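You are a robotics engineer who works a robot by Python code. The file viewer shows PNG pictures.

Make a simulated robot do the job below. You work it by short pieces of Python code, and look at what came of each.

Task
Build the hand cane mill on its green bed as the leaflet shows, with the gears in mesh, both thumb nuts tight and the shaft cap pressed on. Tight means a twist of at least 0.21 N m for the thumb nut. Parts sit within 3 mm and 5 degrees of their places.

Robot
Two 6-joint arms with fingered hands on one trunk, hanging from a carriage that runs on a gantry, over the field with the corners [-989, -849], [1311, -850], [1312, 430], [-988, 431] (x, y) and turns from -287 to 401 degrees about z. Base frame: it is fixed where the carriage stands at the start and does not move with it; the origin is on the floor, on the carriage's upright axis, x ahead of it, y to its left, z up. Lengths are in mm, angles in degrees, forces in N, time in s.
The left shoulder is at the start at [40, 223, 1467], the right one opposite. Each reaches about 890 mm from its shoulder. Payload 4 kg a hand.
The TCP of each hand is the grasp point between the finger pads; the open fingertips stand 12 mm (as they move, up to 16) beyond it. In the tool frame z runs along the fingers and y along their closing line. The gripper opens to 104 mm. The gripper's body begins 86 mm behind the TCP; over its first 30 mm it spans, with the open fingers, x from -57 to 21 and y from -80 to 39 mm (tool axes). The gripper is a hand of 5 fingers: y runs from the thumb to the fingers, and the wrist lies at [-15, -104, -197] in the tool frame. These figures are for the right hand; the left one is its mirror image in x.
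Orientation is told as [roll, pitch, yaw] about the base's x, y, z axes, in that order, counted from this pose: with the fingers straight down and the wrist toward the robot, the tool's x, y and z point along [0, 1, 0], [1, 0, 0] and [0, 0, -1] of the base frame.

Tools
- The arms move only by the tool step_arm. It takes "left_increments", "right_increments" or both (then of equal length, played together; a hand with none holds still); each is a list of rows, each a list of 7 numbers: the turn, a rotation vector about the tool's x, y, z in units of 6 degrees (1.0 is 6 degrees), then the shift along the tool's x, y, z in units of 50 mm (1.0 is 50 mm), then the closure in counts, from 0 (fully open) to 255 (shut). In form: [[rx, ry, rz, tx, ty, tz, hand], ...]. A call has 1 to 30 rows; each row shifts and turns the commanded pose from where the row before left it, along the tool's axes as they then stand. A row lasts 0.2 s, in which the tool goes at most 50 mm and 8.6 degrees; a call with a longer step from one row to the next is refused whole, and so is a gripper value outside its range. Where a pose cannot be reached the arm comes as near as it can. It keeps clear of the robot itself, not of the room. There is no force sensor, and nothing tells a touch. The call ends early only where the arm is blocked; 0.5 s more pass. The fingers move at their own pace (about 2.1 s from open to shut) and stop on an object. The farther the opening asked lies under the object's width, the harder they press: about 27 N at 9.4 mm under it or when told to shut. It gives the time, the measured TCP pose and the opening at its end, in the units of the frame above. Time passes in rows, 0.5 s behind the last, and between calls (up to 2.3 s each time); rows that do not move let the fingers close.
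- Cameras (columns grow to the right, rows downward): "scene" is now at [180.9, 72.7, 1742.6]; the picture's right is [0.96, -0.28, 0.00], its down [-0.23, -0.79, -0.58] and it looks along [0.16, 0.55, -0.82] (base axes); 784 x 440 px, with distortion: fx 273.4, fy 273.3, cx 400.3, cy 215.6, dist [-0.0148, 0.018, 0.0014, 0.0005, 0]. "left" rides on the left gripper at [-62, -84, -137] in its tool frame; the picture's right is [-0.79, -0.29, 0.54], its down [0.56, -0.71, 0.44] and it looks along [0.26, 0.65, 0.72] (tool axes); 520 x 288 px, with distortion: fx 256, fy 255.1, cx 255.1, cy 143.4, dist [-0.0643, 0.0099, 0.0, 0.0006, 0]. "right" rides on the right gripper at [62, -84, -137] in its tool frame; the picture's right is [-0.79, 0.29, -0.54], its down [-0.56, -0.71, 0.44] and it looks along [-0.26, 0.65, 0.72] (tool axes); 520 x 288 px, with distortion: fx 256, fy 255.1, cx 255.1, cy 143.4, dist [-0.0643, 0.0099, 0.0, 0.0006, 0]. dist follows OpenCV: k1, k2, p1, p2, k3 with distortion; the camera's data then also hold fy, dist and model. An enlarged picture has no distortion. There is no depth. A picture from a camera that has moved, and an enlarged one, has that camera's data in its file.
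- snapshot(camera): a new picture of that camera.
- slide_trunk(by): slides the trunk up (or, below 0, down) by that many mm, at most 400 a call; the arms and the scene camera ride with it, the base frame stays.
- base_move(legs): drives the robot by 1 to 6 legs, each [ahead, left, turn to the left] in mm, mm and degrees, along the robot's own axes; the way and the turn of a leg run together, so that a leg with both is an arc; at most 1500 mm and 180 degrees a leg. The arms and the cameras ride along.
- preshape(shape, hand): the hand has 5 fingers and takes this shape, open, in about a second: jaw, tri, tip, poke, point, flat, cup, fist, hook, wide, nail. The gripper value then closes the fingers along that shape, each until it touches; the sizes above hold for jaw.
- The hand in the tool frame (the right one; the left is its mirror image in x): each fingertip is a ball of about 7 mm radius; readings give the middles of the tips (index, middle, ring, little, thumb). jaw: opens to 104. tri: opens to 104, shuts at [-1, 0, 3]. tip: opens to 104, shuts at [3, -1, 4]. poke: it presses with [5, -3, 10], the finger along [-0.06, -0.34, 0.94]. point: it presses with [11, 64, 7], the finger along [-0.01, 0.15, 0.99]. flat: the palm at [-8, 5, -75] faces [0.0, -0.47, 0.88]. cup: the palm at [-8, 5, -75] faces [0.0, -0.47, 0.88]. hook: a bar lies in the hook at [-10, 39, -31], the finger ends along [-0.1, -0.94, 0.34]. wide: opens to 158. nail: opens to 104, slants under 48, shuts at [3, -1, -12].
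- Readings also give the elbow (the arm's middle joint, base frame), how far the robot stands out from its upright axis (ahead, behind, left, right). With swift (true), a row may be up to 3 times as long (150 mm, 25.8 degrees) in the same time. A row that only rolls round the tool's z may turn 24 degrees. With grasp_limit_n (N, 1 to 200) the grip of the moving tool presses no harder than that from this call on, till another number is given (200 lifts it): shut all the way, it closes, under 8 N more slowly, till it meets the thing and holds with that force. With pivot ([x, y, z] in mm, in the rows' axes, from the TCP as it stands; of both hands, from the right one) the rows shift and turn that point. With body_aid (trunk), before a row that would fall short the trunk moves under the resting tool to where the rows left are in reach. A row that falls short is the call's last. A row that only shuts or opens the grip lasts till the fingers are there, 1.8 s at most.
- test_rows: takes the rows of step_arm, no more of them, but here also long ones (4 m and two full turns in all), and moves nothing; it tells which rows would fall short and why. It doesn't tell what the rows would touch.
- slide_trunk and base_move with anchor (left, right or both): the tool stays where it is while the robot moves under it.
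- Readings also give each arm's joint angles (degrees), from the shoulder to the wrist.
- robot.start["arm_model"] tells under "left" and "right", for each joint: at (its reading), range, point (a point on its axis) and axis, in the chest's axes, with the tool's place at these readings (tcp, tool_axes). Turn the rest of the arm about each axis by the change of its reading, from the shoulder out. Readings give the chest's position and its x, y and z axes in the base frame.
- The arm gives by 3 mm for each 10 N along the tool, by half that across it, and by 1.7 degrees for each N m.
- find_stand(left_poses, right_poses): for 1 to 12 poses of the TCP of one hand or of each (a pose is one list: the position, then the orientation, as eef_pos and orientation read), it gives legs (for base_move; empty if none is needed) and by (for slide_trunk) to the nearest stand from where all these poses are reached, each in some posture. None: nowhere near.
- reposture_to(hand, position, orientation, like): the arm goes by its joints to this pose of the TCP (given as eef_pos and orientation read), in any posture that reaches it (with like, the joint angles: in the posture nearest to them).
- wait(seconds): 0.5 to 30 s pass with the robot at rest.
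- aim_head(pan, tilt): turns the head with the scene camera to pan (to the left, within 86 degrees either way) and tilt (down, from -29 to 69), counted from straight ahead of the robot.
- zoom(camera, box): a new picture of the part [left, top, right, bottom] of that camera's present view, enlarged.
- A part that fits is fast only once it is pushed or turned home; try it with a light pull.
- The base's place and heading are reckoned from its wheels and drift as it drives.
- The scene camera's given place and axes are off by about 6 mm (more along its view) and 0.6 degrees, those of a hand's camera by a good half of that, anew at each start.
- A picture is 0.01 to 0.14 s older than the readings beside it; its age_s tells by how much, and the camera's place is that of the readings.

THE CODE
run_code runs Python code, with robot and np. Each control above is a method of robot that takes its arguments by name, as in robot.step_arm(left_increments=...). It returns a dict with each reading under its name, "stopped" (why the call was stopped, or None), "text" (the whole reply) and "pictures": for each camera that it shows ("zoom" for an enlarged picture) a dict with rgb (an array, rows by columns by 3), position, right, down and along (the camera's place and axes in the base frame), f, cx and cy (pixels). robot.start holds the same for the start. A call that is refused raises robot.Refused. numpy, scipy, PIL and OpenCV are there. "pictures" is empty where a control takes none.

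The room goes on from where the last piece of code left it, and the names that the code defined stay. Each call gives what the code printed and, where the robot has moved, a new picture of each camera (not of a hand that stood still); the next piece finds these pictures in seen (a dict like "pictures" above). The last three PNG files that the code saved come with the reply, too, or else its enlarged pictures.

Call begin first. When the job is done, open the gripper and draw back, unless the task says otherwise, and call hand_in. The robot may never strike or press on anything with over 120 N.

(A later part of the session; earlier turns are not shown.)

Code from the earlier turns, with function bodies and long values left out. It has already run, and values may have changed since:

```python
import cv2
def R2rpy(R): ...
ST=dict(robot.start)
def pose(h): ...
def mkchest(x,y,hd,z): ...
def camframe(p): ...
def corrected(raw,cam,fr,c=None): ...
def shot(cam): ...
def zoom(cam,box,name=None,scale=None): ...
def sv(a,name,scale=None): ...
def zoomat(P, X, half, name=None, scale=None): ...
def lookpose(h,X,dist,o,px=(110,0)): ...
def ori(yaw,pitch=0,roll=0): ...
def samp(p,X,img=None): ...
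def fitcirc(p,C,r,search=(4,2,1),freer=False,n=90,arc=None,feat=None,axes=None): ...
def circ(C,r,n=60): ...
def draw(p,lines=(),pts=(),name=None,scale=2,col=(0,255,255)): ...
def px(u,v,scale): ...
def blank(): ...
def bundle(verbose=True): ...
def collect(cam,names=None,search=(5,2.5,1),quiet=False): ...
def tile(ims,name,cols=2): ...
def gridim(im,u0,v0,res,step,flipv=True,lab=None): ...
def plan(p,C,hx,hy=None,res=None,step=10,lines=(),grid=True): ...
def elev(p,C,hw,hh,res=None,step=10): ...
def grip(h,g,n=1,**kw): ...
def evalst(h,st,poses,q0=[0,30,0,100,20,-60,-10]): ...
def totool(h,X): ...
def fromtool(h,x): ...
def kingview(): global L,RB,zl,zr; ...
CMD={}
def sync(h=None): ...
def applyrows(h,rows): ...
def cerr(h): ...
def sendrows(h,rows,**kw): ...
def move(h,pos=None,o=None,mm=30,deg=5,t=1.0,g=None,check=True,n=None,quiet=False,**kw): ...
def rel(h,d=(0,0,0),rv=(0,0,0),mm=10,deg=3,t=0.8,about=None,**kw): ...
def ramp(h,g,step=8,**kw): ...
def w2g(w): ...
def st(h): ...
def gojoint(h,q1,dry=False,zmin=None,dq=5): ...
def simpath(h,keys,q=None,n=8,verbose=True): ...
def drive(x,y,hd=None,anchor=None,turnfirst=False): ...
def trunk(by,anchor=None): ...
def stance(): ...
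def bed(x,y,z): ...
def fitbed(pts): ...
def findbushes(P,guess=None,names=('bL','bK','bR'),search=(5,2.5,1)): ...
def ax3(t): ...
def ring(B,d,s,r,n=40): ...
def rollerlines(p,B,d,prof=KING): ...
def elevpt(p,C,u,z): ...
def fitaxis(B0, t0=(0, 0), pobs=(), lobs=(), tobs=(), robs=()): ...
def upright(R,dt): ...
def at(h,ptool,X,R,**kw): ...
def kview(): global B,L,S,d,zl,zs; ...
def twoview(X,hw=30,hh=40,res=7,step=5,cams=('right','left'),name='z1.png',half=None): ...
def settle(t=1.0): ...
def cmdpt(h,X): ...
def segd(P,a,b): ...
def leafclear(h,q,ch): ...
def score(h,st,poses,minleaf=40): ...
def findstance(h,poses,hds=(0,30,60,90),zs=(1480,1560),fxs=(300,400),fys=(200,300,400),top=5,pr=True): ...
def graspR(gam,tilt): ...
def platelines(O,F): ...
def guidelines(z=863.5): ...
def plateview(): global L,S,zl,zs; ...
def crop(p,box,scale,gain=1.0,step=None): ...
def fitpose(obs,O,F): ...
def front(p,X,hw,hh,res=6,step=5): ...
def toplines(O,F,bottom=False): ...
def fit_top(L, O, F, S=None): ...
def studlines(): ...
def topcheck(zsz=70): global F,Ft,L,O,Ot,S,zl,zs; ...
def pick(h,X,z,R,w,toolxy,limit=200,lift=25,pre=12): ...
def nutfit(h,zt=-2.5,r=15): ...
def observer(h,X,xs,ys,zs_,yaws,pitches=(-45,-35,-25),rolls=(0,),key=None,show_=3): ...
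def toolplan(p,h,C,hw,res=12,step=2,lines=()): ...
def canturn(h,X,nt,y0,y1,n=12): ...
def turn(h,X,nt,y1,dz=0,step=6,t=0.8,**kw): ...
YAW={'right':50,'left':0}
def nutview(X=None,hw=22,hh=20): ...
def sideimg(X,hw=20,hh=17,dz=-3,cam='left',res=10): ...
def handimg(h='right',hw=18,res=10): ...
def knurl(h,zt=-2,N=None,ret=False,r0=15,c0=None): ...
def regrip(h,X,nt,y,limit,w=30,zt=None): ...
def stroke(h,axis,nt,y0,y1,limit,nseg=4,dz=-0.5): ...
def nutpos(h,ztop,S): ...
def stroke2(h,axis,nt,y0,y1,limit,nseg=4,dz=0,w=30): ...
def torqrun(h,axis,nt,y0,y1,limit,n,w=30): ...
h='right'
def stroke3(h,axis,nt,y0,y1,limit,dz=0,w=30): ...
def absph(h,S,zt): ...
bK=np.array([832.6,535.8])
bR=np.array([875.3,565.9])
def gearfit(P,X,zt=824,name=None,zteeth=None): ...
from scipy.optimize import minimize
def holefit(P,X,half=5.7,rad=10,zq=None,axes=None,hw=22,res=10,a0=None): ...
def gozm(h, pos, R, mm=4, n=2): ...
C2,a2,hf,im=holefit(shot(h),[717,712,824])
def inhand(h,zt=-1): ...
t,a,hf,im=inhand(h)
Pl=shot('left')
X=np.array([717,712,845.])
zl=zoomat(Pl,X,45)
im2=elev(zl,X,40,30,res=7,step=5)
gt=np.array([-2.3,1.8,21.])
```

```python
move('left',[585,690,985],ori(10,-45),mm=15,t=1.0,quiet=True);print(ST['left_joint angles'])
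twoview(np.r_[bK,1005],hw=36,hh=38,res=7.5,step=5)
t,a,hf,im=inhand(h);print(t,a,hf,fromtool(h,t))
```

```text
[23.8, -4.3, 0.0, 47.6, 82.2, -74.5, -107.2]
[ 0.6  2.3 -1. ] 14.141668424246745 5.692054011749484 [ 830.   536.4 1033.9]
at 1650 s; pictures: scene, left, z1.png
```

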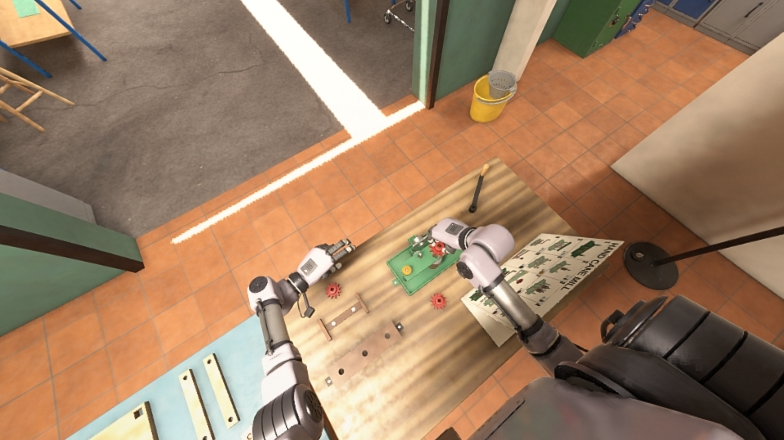

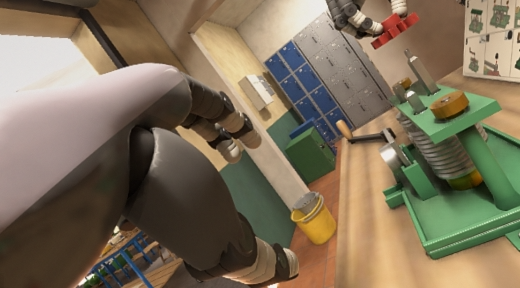

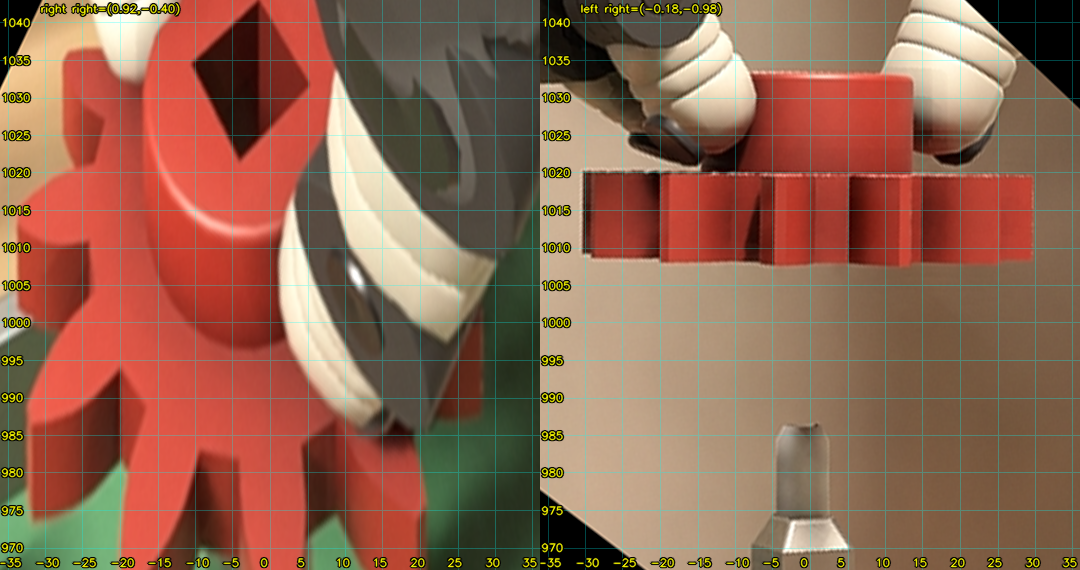

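```python
P=shot(h);X=np.r_[bK,975];zq=zoomat(P,np.r_[bK,985],50)
im=elev(zq,X,25,70,res=8,step=5)
zk=zoomat(P,np.r_[bK,920],22);Ck,r,q=fitcirc(zk,np.r_[bK,920],7.6,search=(3,1.5,.8),freer=True);print(Ck,r,q)
sv(im,'z1.png');sv(plan(zk,Ck,16,res=14,step=2,lines=[circ(Ck,r)] ),'z2.png')
```

```text
[831.1 536.6 920. ] 8.466845197142211 0.6
at 1650 s; pictures: z1.png, z2.png
```

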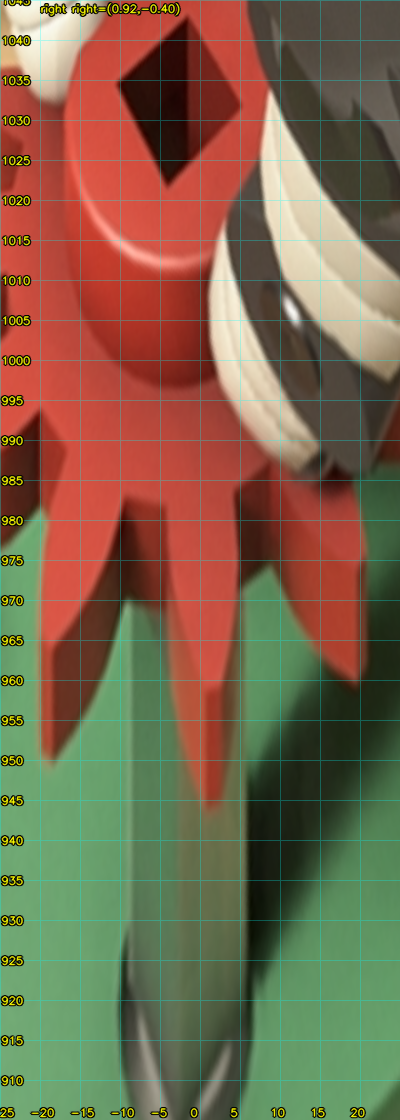

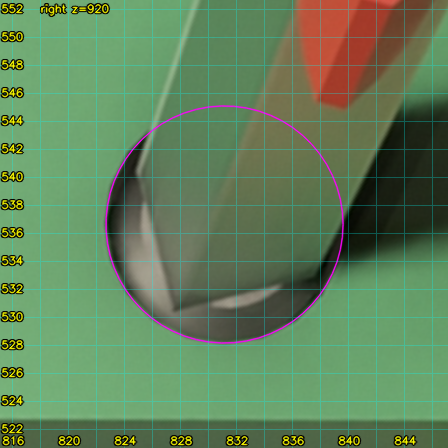

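```python
rel(h,[1.35,0.35,-15],mm=5,t=.2,quiet=True)
ims=[]
def lv(X,hw=36,hh=30,res=6,cam='left',step=5):
    P=shot(cam);return elev(zoomat(P,np.array(X,float),max(hw,hh)*1.1),X,hw,hh,res=res,step=step)
for dz in (-14,-10,-8):
    rel(h,[0,0,dz],mm=2.5,t=.8,quiet=True);st(h);ims.append(lv(np.r_[bK,985]))
t,a,hf,im=inhand(h);print(t,a,hf);ims.append(im)
tile(ims,'z1.png',2)
```

```text
right [833.1, 534.3, 1002.6] [-0.1, 0.0, 102.6] w 22.0 err [ 1.   0.4 -1.4] [ 0.  -0.1 -0. ] tips [[7.8, 19.1, 3.6], [-10.9, 17.2, 3.8], [0.7, -17.2, 2.1]]
right [832.1, 535.4, 993.1] [-0.1, 0.0, 102.6] w 22.0 err [ 0.   1.5 -0.9] [ 0.  -0.1 -0. ] tips [[7.8, 19.1, 3.6], [-10.9, 17.2, 3.8], [-0.2, -16.9, 2.7]]
right [831.4, 533.4, 985.0] [-0.1, 0.0, 102.6] w 22.0 err [-0.7 -0.5 -1. ] [ 0.  -0.1 -0. ] tips [[7.8, 19.1, 3.6], [-10.9, 17.2, 3.8], [-0.2, -16.9, 2.7]]
[-0.8  3.9 -1. ] 13.643822678608323 5.7151697016343475
at 1658 s; pictures: scene, right, z1.png
```

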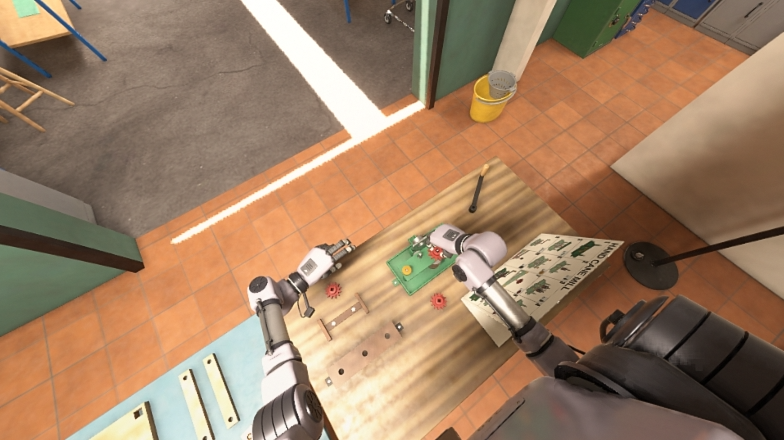

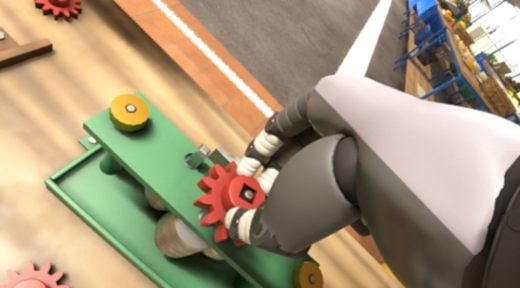

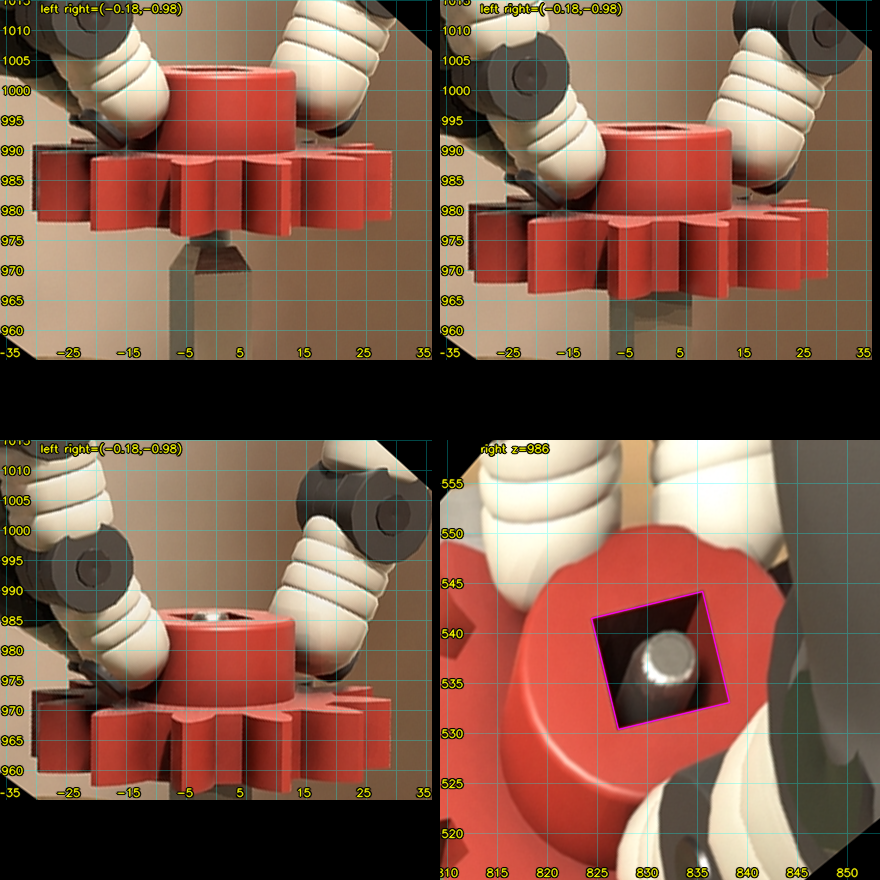

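```python
rel(h,[0.4,0.1,-30],mm=3,t=.8,quiet=True);st(h)
def sqfit(P,X,a0,half=5.05,zq=None,hw=14,res=14):
    # fit the square's upper edge (start of taper) 
    X=np.array(X,float);zq=zoomat(P,X,hw*1.2) if zq is None else zq
    return plan(zq,X,hw,res=res,step=2)
gt=totool(h,np.r_[831.6,536.0,pose(h)[0][2]]);gt=np.array([-1.0,1.5,0]);YAW[h]=102.6
ims=[sqfit(shot(h),[831.5,536.3,970],13)]
turn(h,None,gt,82.0,step=3,t=.8);st(h)
ims.append(sqfit(shot(h),[831.5,536.3,970],13));ims.append(lv(np.r_[bK,955]))
tile(ims,'z1.png',3)
```

```text
right [831.9, 535.3, 954.3] [-0.1, 0.0, 102.6] w 21.8 err [-0.6  1.3 -1.7] [ 0.  -0.1 -0. ] tips [[7.8, 19.1, 3.6], [-10.9, 17.2, 3.8], [-0.2, -16.9, 2.7]]
right [831.8, 533.9, 955.5] [0.0, 0.1, 82.2] w 21.6 err [-0.1 -0.4 -0.5] [-0.1  0.   0.2] tips [[7.8, 19.1, 3.6], [-10.9, 17.2, 3.8], [-0.2, -16.9, 2.7]]
at 1664 s; pictures: scene, right, z1.png
```

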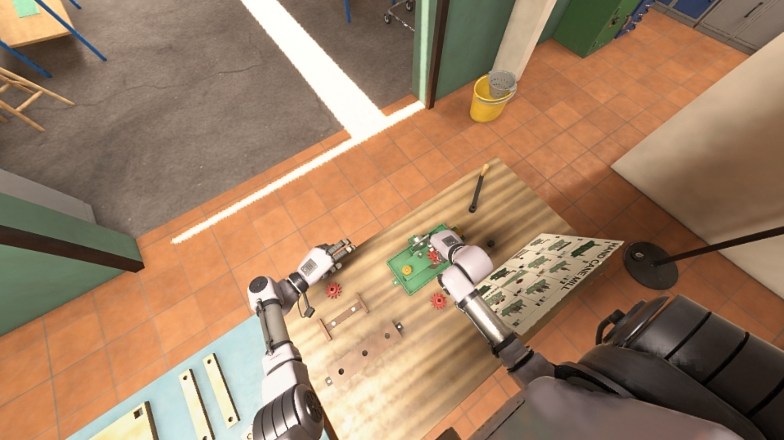

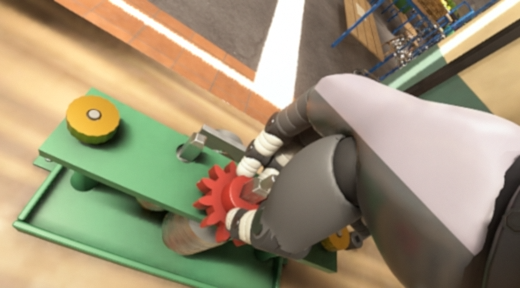

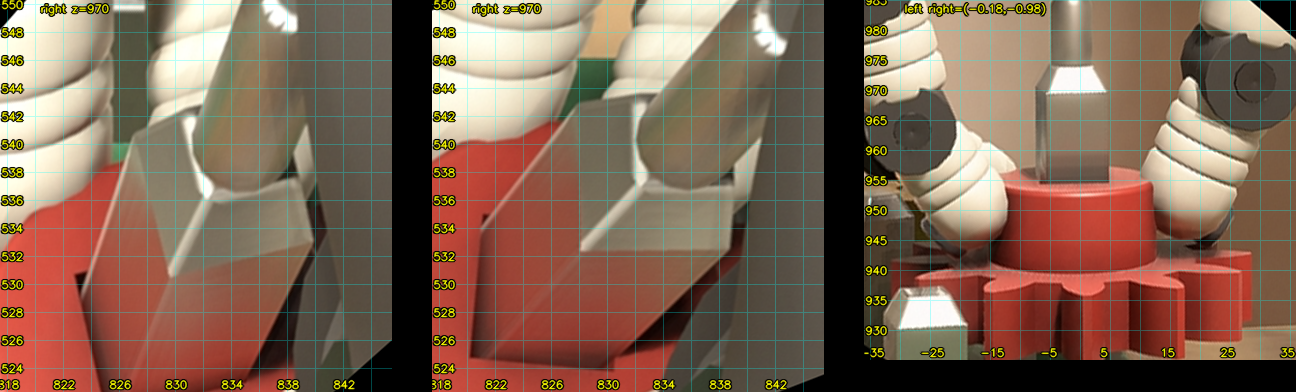

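```python
turn(h,None,gt,87.8,step=2,t=.6)
ims=[]
rel(h,[0,0,-9],mm=2,t=.8,quiet=True);st(h);ims.append(lv(np.r_[bK,940]))
rel(h,[0,0,-4],mm=1,t=.8,quiet=True);st(h);ims.append(lv(np.r_[bK,940]))
ims.append(sqfit(shot(h),[831.5,536.3,944],13))
tile(ims,'z1.png',3);print(CMD[h][0])
```

```text
right [831.8, 534.5, 946.4] [0.1, 0.1, 87.7] w 21.5 err [-0.3  0.3 -0.6] [-0.1  0.1 -0.1] tips [[7.8, 19.1, 3.6], [-10.9, 17.2, 3.8], [-0.2, -16.9, 2.7]]
right [831.9, 534.0, 942.8] [0.1, 0.1, 87.7] w 21.5 err [-0.2 -0.2 -0.2] [-0.1  0.1 -0.1] tips [[7.8, 19.1, 3.6], [-10.9, 17.2, 3.8], [-0.2, -16.9, 2.7]]
[832.1 534.2 943. ]
at 1670 s; pictures: scene, right, z1.png
```

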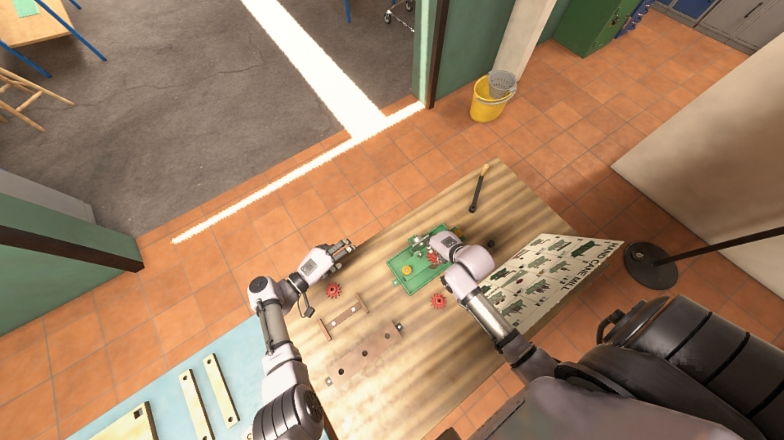

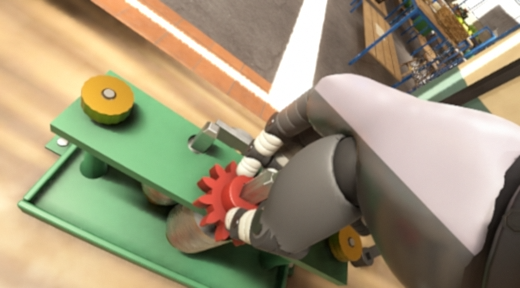

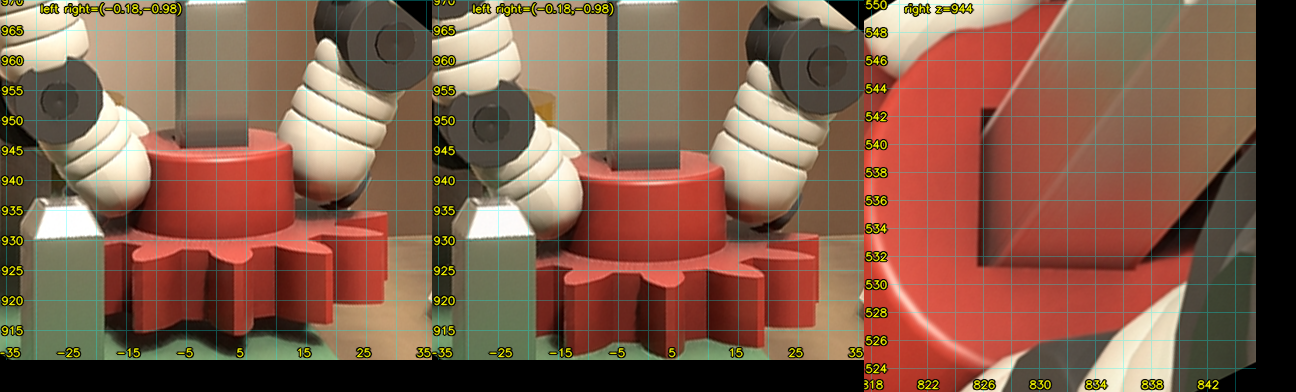

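```python
turn(h,None,gt,89.3,step=2,t=.3)
ims=[]
rel(h,[0,0,-3],mm=1,t=.8,quiet=True);st(h);ims.append(lv(np.r_[bK,935]))
ramp(h,w2g(42),10);settle(.5)
ims.append(lv(np.r_[bK,935]))
rel(h,[0,0,90],mm=8,t=.8,quiet=True);st(h)
ims.append(lv(np.r_[bK,935]))
tile(ims,'z1.png',3)
move(h,[880,600,1035],ori(90),mm=15,t=1.0,quiet=True)
P=shot(h);zq=zoomat(P,np.array([832,550,935.]),50);sv(plan(zq,[832,545,931],62,42,res=8,step=10),'z2.png')
```

```text
right [831.9, 535.0, 943.2] [0.0, 0.1, 89.2] w 22.1 err [-0.2  0.8  3.2] [-0.1  0.  -0.1] tips [[7.8, 19.1, 3.6], [-10.9, 17.2, 3.8], [-0.2, -16.9, 2.7]]
right [831.5, 534.4, 1028.9] [0.1, 0.2, 89.2] w 41.8 err [-0.6  0.2 -1.1] [-0.2  0.1 -0.1] tips [[7.7, 27.5, 3.9], [-9.8, 28.1, 3.4], [-0.1, -29.3, 2.8]]
at 1682 s; pictures: scene, right, z1.png, z2.png
```

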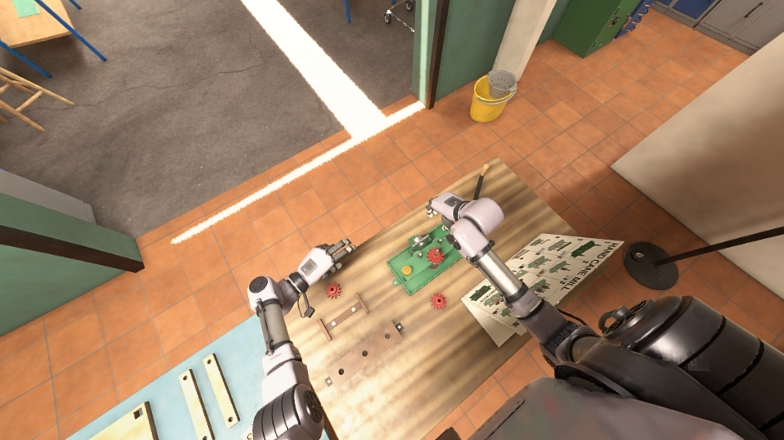

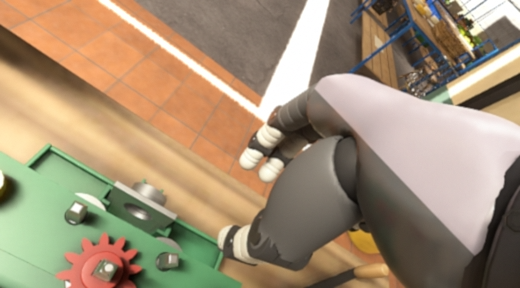

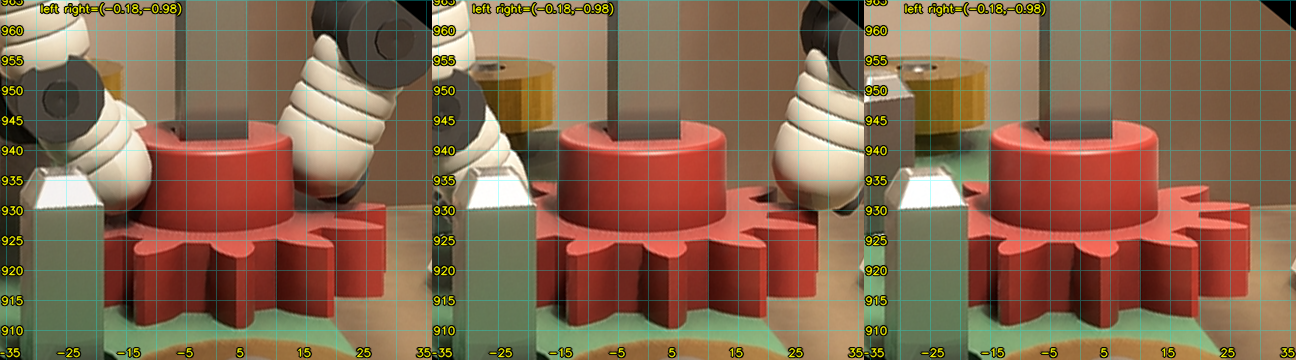

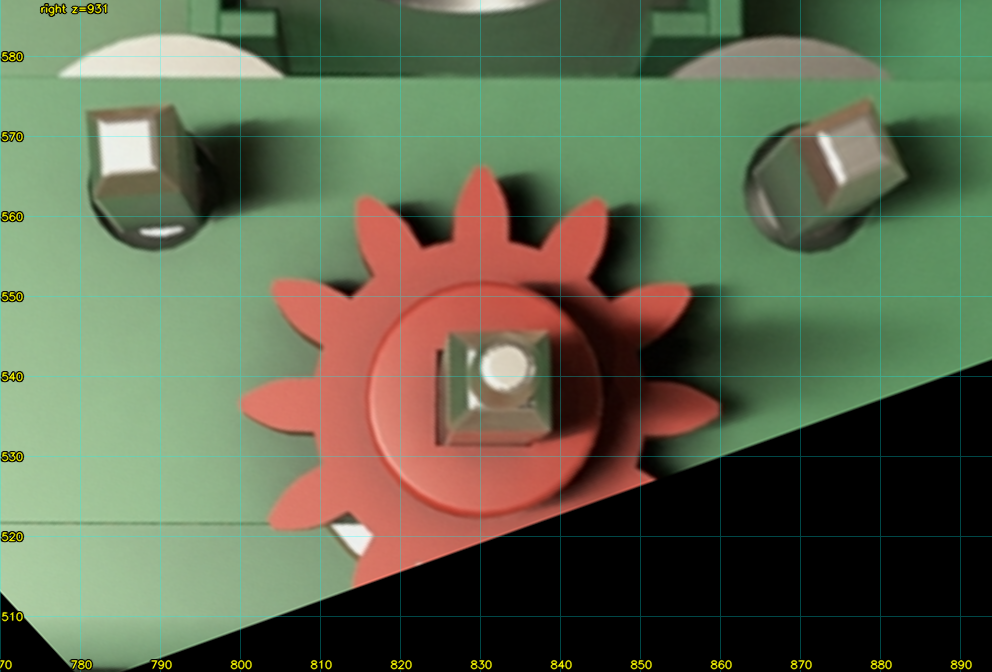

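```python
G1=np.array([769.5,419,824.])
for s in [(400,150,90,1540),(440,150,90,1540),(400,110,90,1540),(440,110,90,1540),(480,110,90,1540),(380,190,75,1540),(420,190,75,1540),(400,150,75,1540)]:
    r=[]
    for y in (57,62,68):
        sc,qs=score('right',s,[(G1+[0,0,200],ori(y)),(G1,ori(y))]);r.append((round(sc),None if qs is None else (round(min(q['mg'] for q in qs)),round(leafclear('right',qs[-1]['q'],mkchest(*s))))))
    print(s,r)
```

```text
(400, 150, 90, 1540) [(14, (22, 52)), (12, (22, 52)), (11, (21, 50))]
(440, 150, 90, 1540) [(14, (21, 52)), (13, (21, 52)), (11, (20, 50))]
(400, 110, 90, 1540) [(16, (25, 52)), (14, (25, 52)), (14, (24, 50))]
(440, 110, 90, 1540) [(16, (24, 52)), (14, (24, 52)), (14, (23, 50))]
(480, 110, 90, 1540) [(14, (14, 52)), (15, (15, 52)), (13, (18, 50))]
(380, 190, 75, 1540) [(14, (24, 52)), (15, (23, 52)), (18, (22, 50))]
(420, 190, 75, 1540) [(13, (16, 52)), (14, (19, 52)), (16, (21, 50))]
(400, 150, 75, 1540) [(14, (19, 52)), (15, (21, 52)), (18, (24, 50))]
at 1682 s; pictures: none, as the robot has not moved
```

```python
sync();rel('left',[0,0,35],mm=10,quiet=True)
move(h,[880,530,1040],ori(80),mm=15,t=.3,quiet=True)
drive(420,130)
move(h,[769.5,419,1040],ori(62),mm=15,t=.3,quiet=True)
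move(h,[769.5,419,850],ori(62),mm=15,t=1.0,quiet=True);st(h)
C1,a1,hf,im=holefit(shot(h),G1);print(C1,a1,hf,totool(h,C1))
tile([im,lv(np.array([769.5,419,835.]),hw=40,hh=35)],'z1.png',2)
```

```text
base [415.5, 131.7, 89.9] chest [415.8, 131.8, 1539.5]
right [771.4, 419.6, 850.3] [0.3, 0.2, 62.0] w 41.8 err [1.9 0.6 0.3] [-0.   0.4 -0. ] tips [[7.7, 27.5, 3.9], [-9.8, 28.1, 3.4], [-0.1, -29.3, 2.8]]
[771.5 419.3 824. ] 50.79412357275203 5.734674656771276 [-0.4 -0.2 26.3]
at 1696 s; pictures: scene, right, left, z1.png
```

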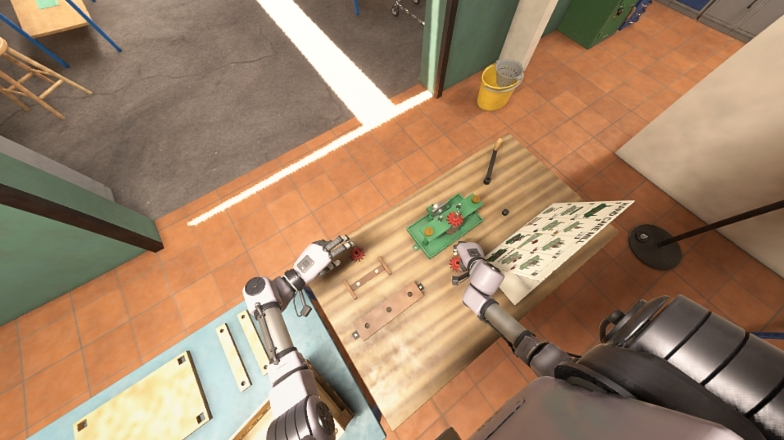

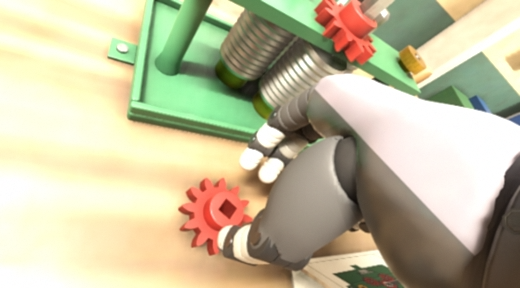

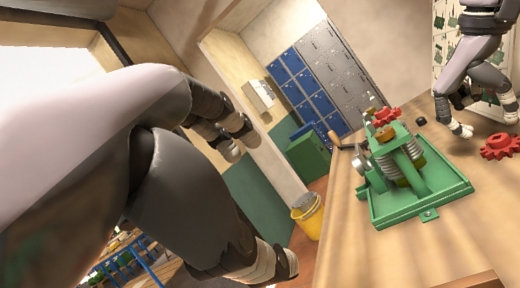

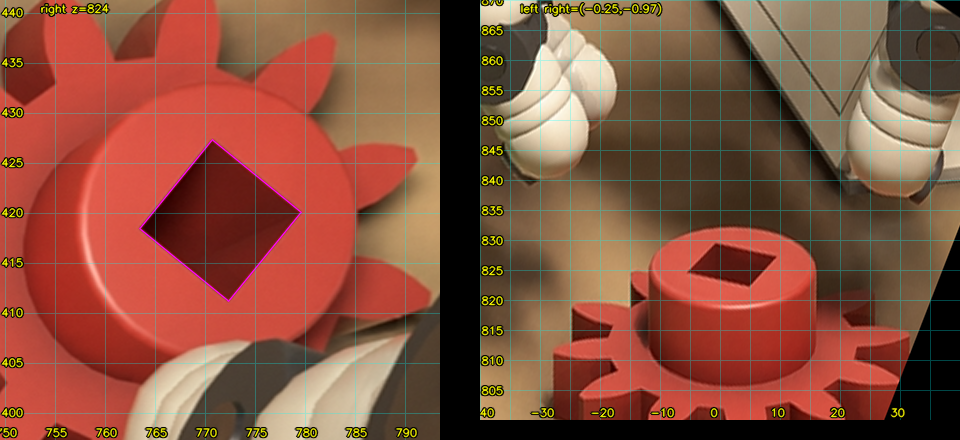

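```python
R=ori(62);rel(h,R@np.array([-0.5,-1.6,0])+[0,0,-25],mm=4,t=.8,quiet=True);st(h)
C1,a1,hf,im=holefit(shot(h),C1);print(C1,a1,hf,totool(h,C1))
tile([im,lv(np.array([770.5,418,825.]),hw=40,hh=25,res=8)],'z1.png',2)
```

```text
right [772.5, 417.3, 825.7] [0.1, 0.1, 62.1] w 41.8 err [ 3.3 -0.1  0.7] [-0.   0.1  0.1] tips [[7.7, 27.5, 3.9], [-9.8, 28.1, 3.4], [-0.1, -29.3, 2.8]]
[771.3 419.1 824. ] 50.84913254571356 5.739868175212875 [1.9 1.  1.7]
at 1698 s; pictures: scene, right, z1.png
```

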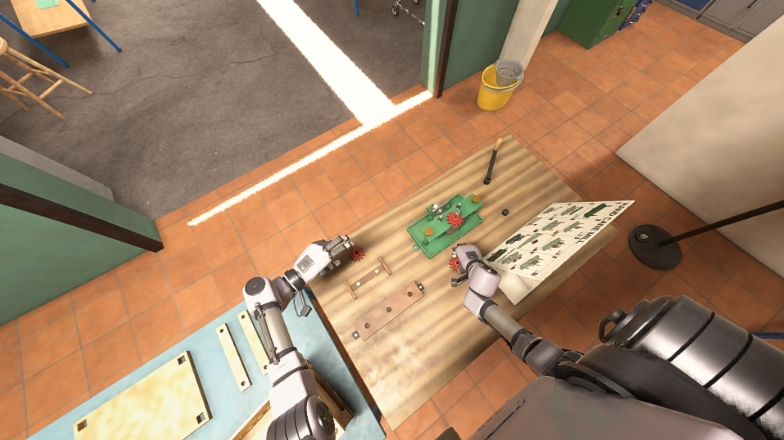

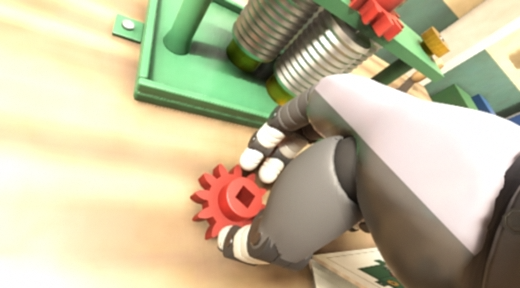

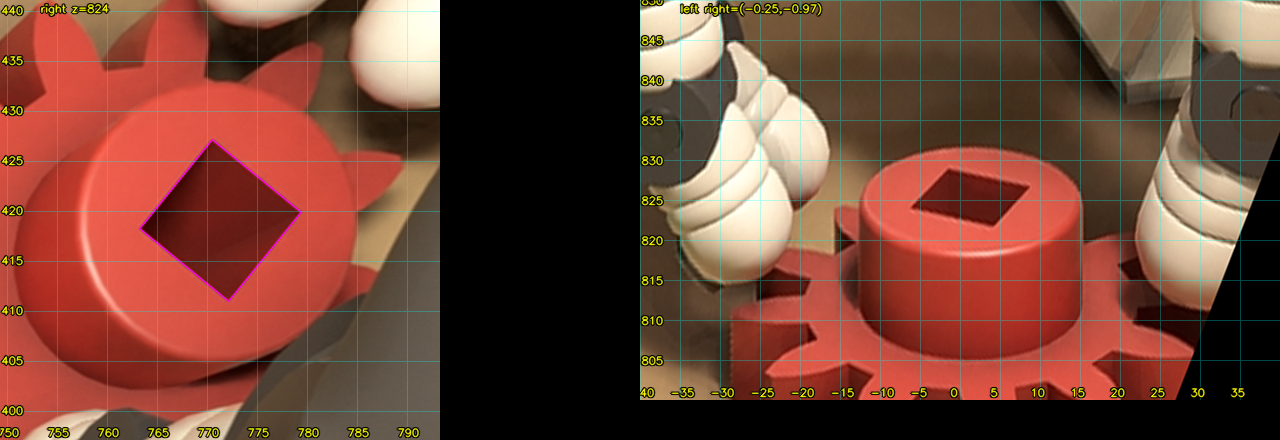

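```python
rel(h,R@np.array([1.0,-0.3,0])+[0,0,-2.0],mm=2,quiet=True)
ramp(h,w2g(27.5+5),10);ramp(h,w2g(27.5-6),4,grasp_limit_n=12);grip(h,255,4,grasp_limit_n=12);settle(.5);st(h)
rel(h,[0,0,25],mm=4,quiet=True);st(h)
t,a,hf,im=inhand(h);print(t,a,hf)
tile([im,lv(np.array([770.5,418,845.]),hw=36,hh=25,res=8)],'z1.png',2)
```

```text
right [771.1, 417.9, 822.8] [0.1, 0.0, 62.0] w 21.9 err [ 2.9  0.3 -0.2] [0.  0.1 0. ] tips [[6.6, 19.8, 4.1], [-9.7, 16.6, 3.8], [0.0, -16.7, 3.0]]
right [769.7, 417.4, 846.5] [0.2, 0.1, 62.0] w 21.5 err [ 1.5 -0.2 -1.5] [ 0.   0.2 -0. ] tips [[6.6, 19.8, 4.1], [-10.7, 17.1, 3.8], [0.0, -16.7, 3.0]]
[-0.6  3.5 -1. ] 52.75967622662825 5.724666091474488
at 1707 s; pictures: scene, right, z1.png
```

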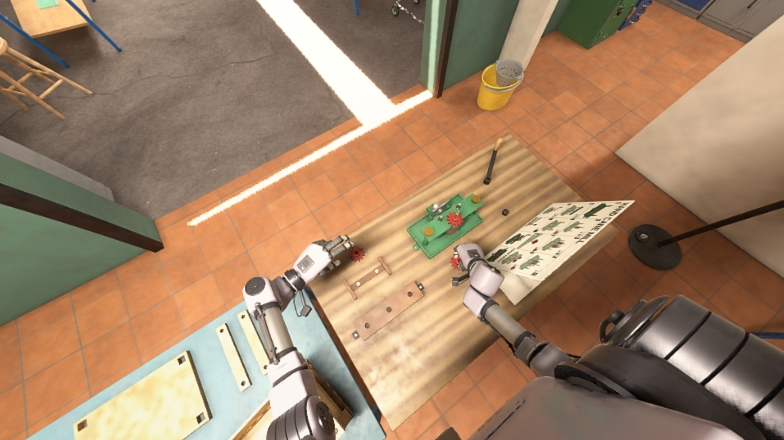

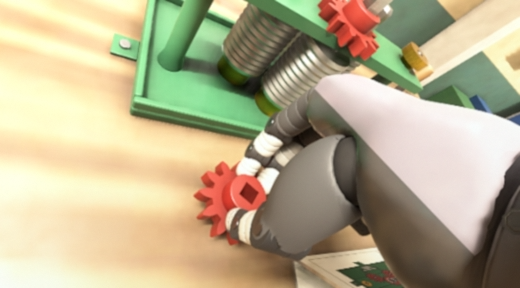

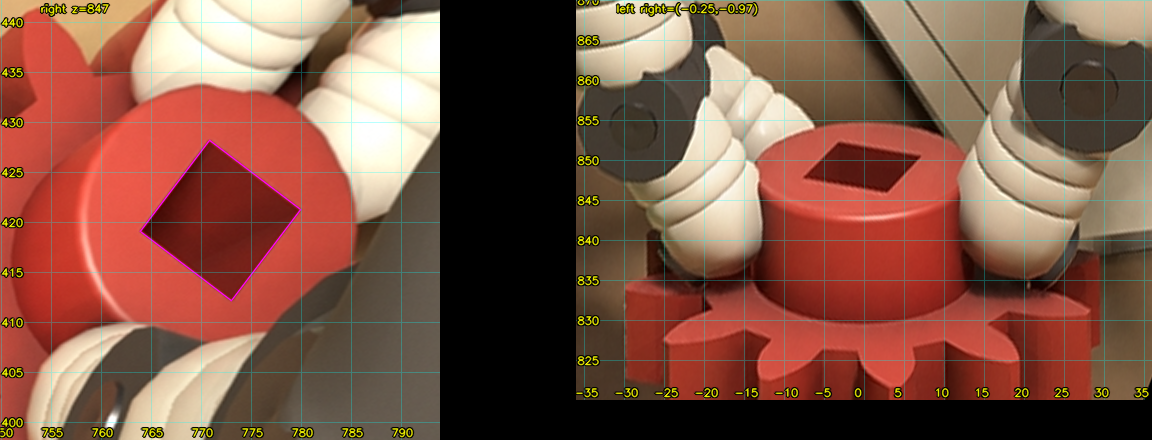

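```python
move(h,[769.5,419,1040],ori(62),mm=15,t=0,quiet=True)
move(h,[745,490,1040],ori(124.4),mm=15,t=.3,quiet=True)
drive(565,195)
move('left',[600,700,985],ori(10,-45),mm=15,t=.3,quiet=True)
gt=np.array([-0.8,1.5,0.])
at(h,gt,np.r_[bR,1040],ori(124.4),mm=10,t=0,quiet=True)
at(h,gt,np.r_[bR,1020],ori(124.4),mm=10,t=1,quiet=True);st(h)
t,a,hf,im=inhand(h);print(t,a,hf,fromtool(h,t))
P=shot(h);zq=zoomat(P,np.array([850,550,935.]),50);sv(plan(zq,[850,552,931],50,38,res=9,step=10),'z2.png')
twoview(np.r_[bR,975],hw=36,hh=50,res=7,step=5)
```

```text
base [568.8, 193.9, 89.6] chest [566.7, 193.4, 1540.2]
right [874.5, 563.0, 1021.1] [0.1, 0.0, 124.5] w 20.8 err [-1.  -1.2  1.1] [-0.1  0.1  0.1] tips [[7.9, 18.3, 3.0], [-10.0, 17.6, 4.1], [-0.8, -16.9, 3.1]]
[-0.4  3.4 -1. ] 27.478190749357807 5.676131173651623 [ 872.9  566.  1022.1]
at 1722 s; pictures: scene, right, left, z2.png, z1.png
```

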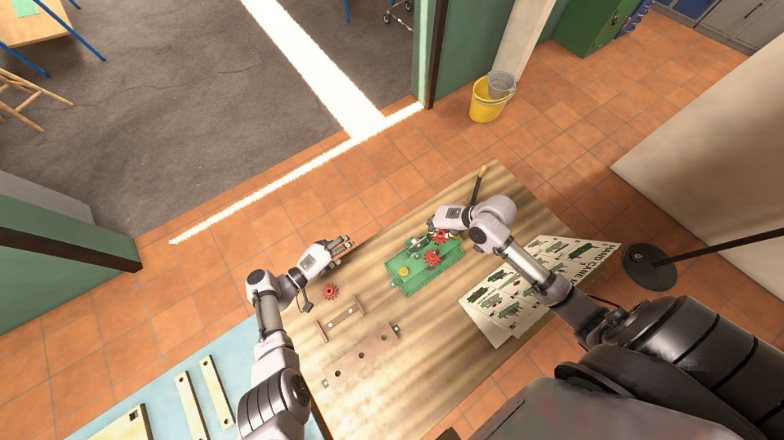

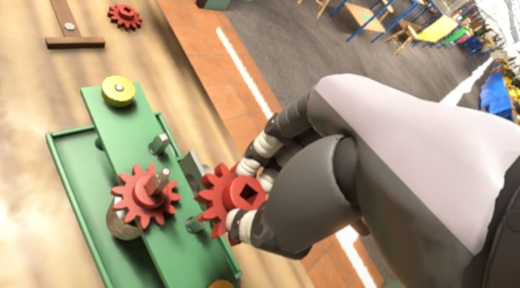

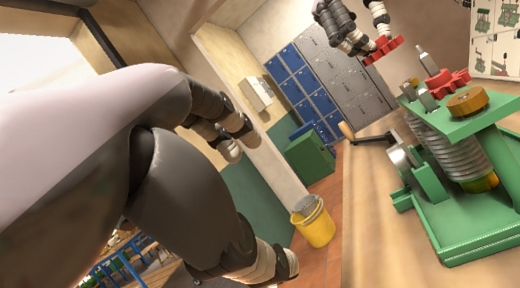

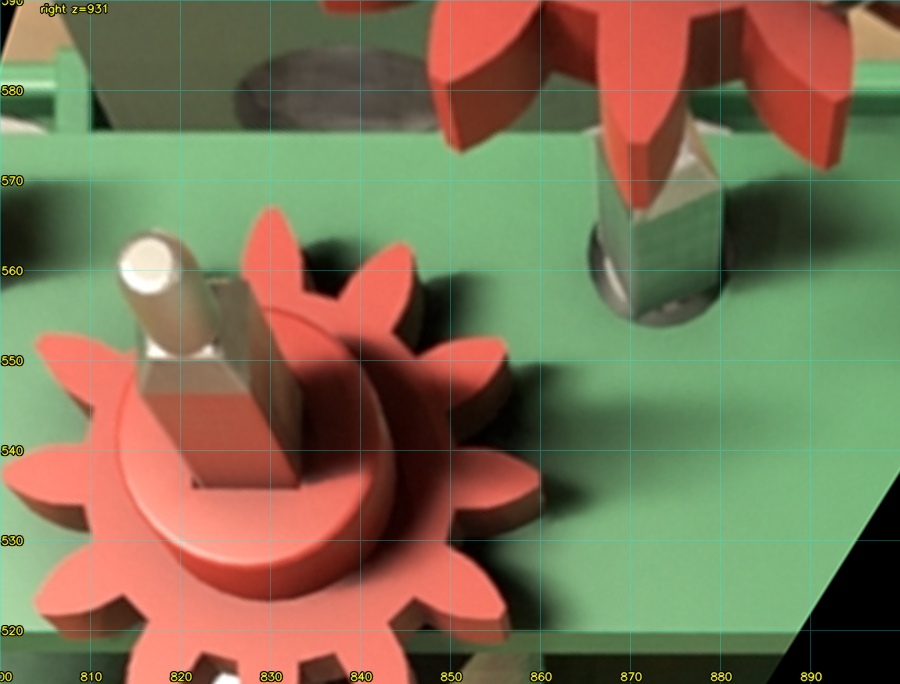

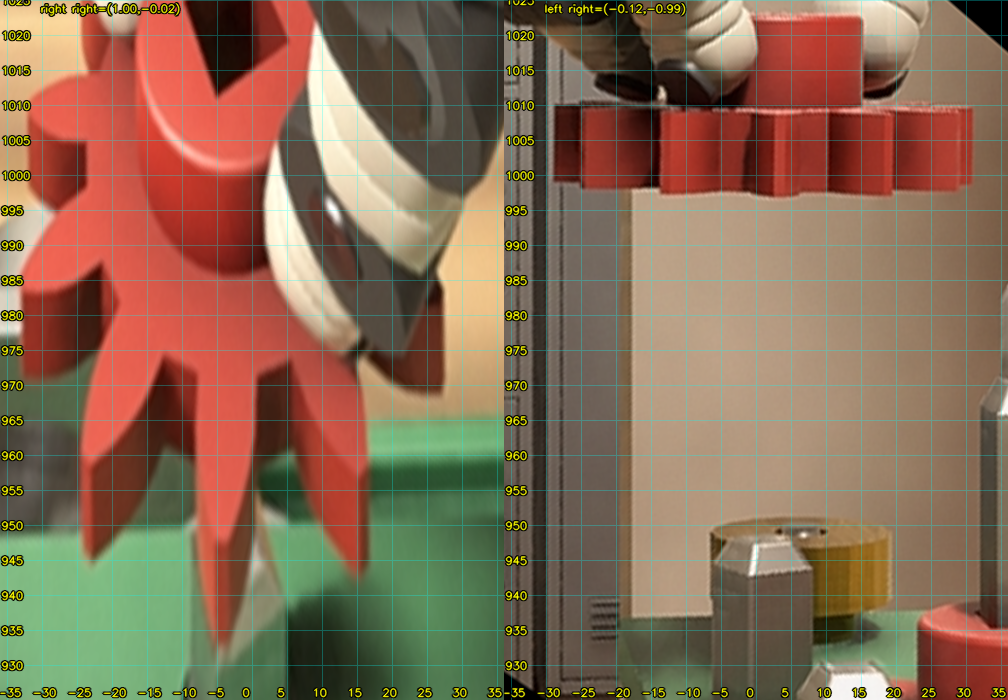

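```python
YAW[h]=124.4;turn(h,None,gt,122.2,t=0)
rel(h,[0.3,0.1,-45],mm=6,t=1,quiet=True);st(h)
t,a,hf,im=inhand(h);print(t,a,hf,fromtool(h,t))
P=shot(h);zq=zoomat(P,np.array([850,550,935.]),50);sv(plan(zq,[850,552,931],50,38,res=7,step=10),'z2.png')
tile([im,lv(np.r_[bR,955],hw=36,hh=28,res=8)],'z1.png',2)
```

```text
right [874.1, 564.3, 974.9] [0.0, -0.1, 122.0] w 21.5 err [-1.6 -0.  -0.1] [ 0.1  0.1 -0.2] tips [[7.7, 18.8, 4.8], [-9.9, 17.7, 3.1], [0.3, -16.7, 3.5]]
[ 0.2  3.3 -1. ] 23.374479339053615 5.7085289932029895 [872.1 567.  975.9]
at 1726 s; pictures: scene, right, z2.png, z1.png
```

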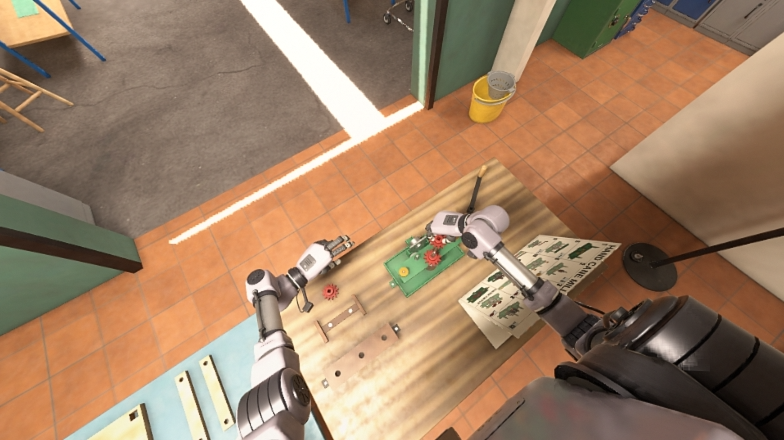

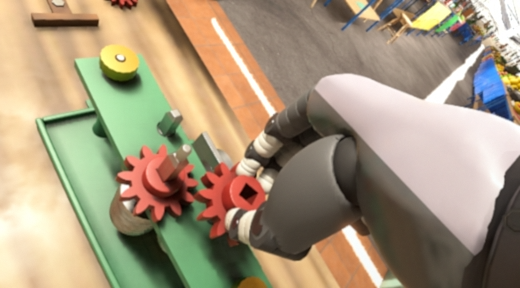

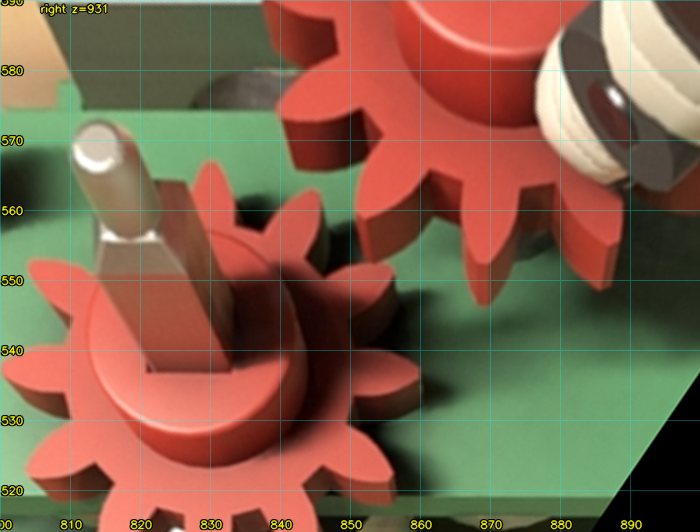

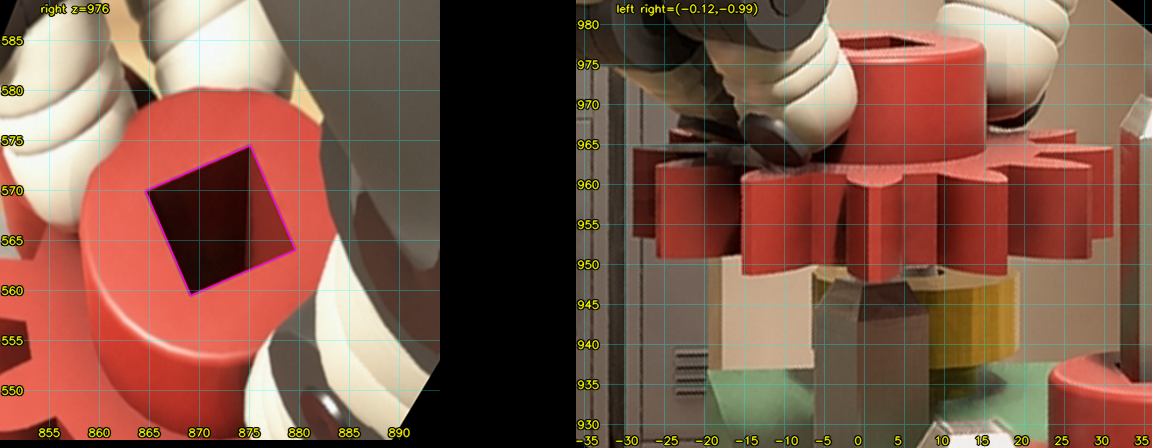

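```python
turn(h,None,gt,123.4,t=0)
rel(h,[0.7,0,-3],mm=2,t=0,quiet=True)
rel(h,[0,0,-16],mm=2,t=1,quiet=True);st(h)
t,a,hf,im=inhand(h);print(t,a,hf,fromtool(h,t))
P=shot(h);zq=zoomat(P,np.array([850,550,935.]),45);sv(plan(zq,[850,552,932],40,34,res=9,step=10),'z2.png')
tile([im,lv(np.r_[bR,945],hw=36,hh=28,res=8)],'z1.png',2)
```

```text
right [874.6, 562.8, 956.9] [0.0, 0.1, 123.2] w 21.3 err [-1.9 -1.5  0.9] [-0.1 -0.1 -0.2] tips [[7.1, 19.6, 3.9], [-9.9, 17.7, 3.1], [-0.3, -17.2, 1.8]]
[-0.6  4.7 -1. ] 25.56365774588516 5.733621316038372 [872.5 567.1 957.9]
at 1730 s; pictures: scene, right, z2.png, z1.png
```

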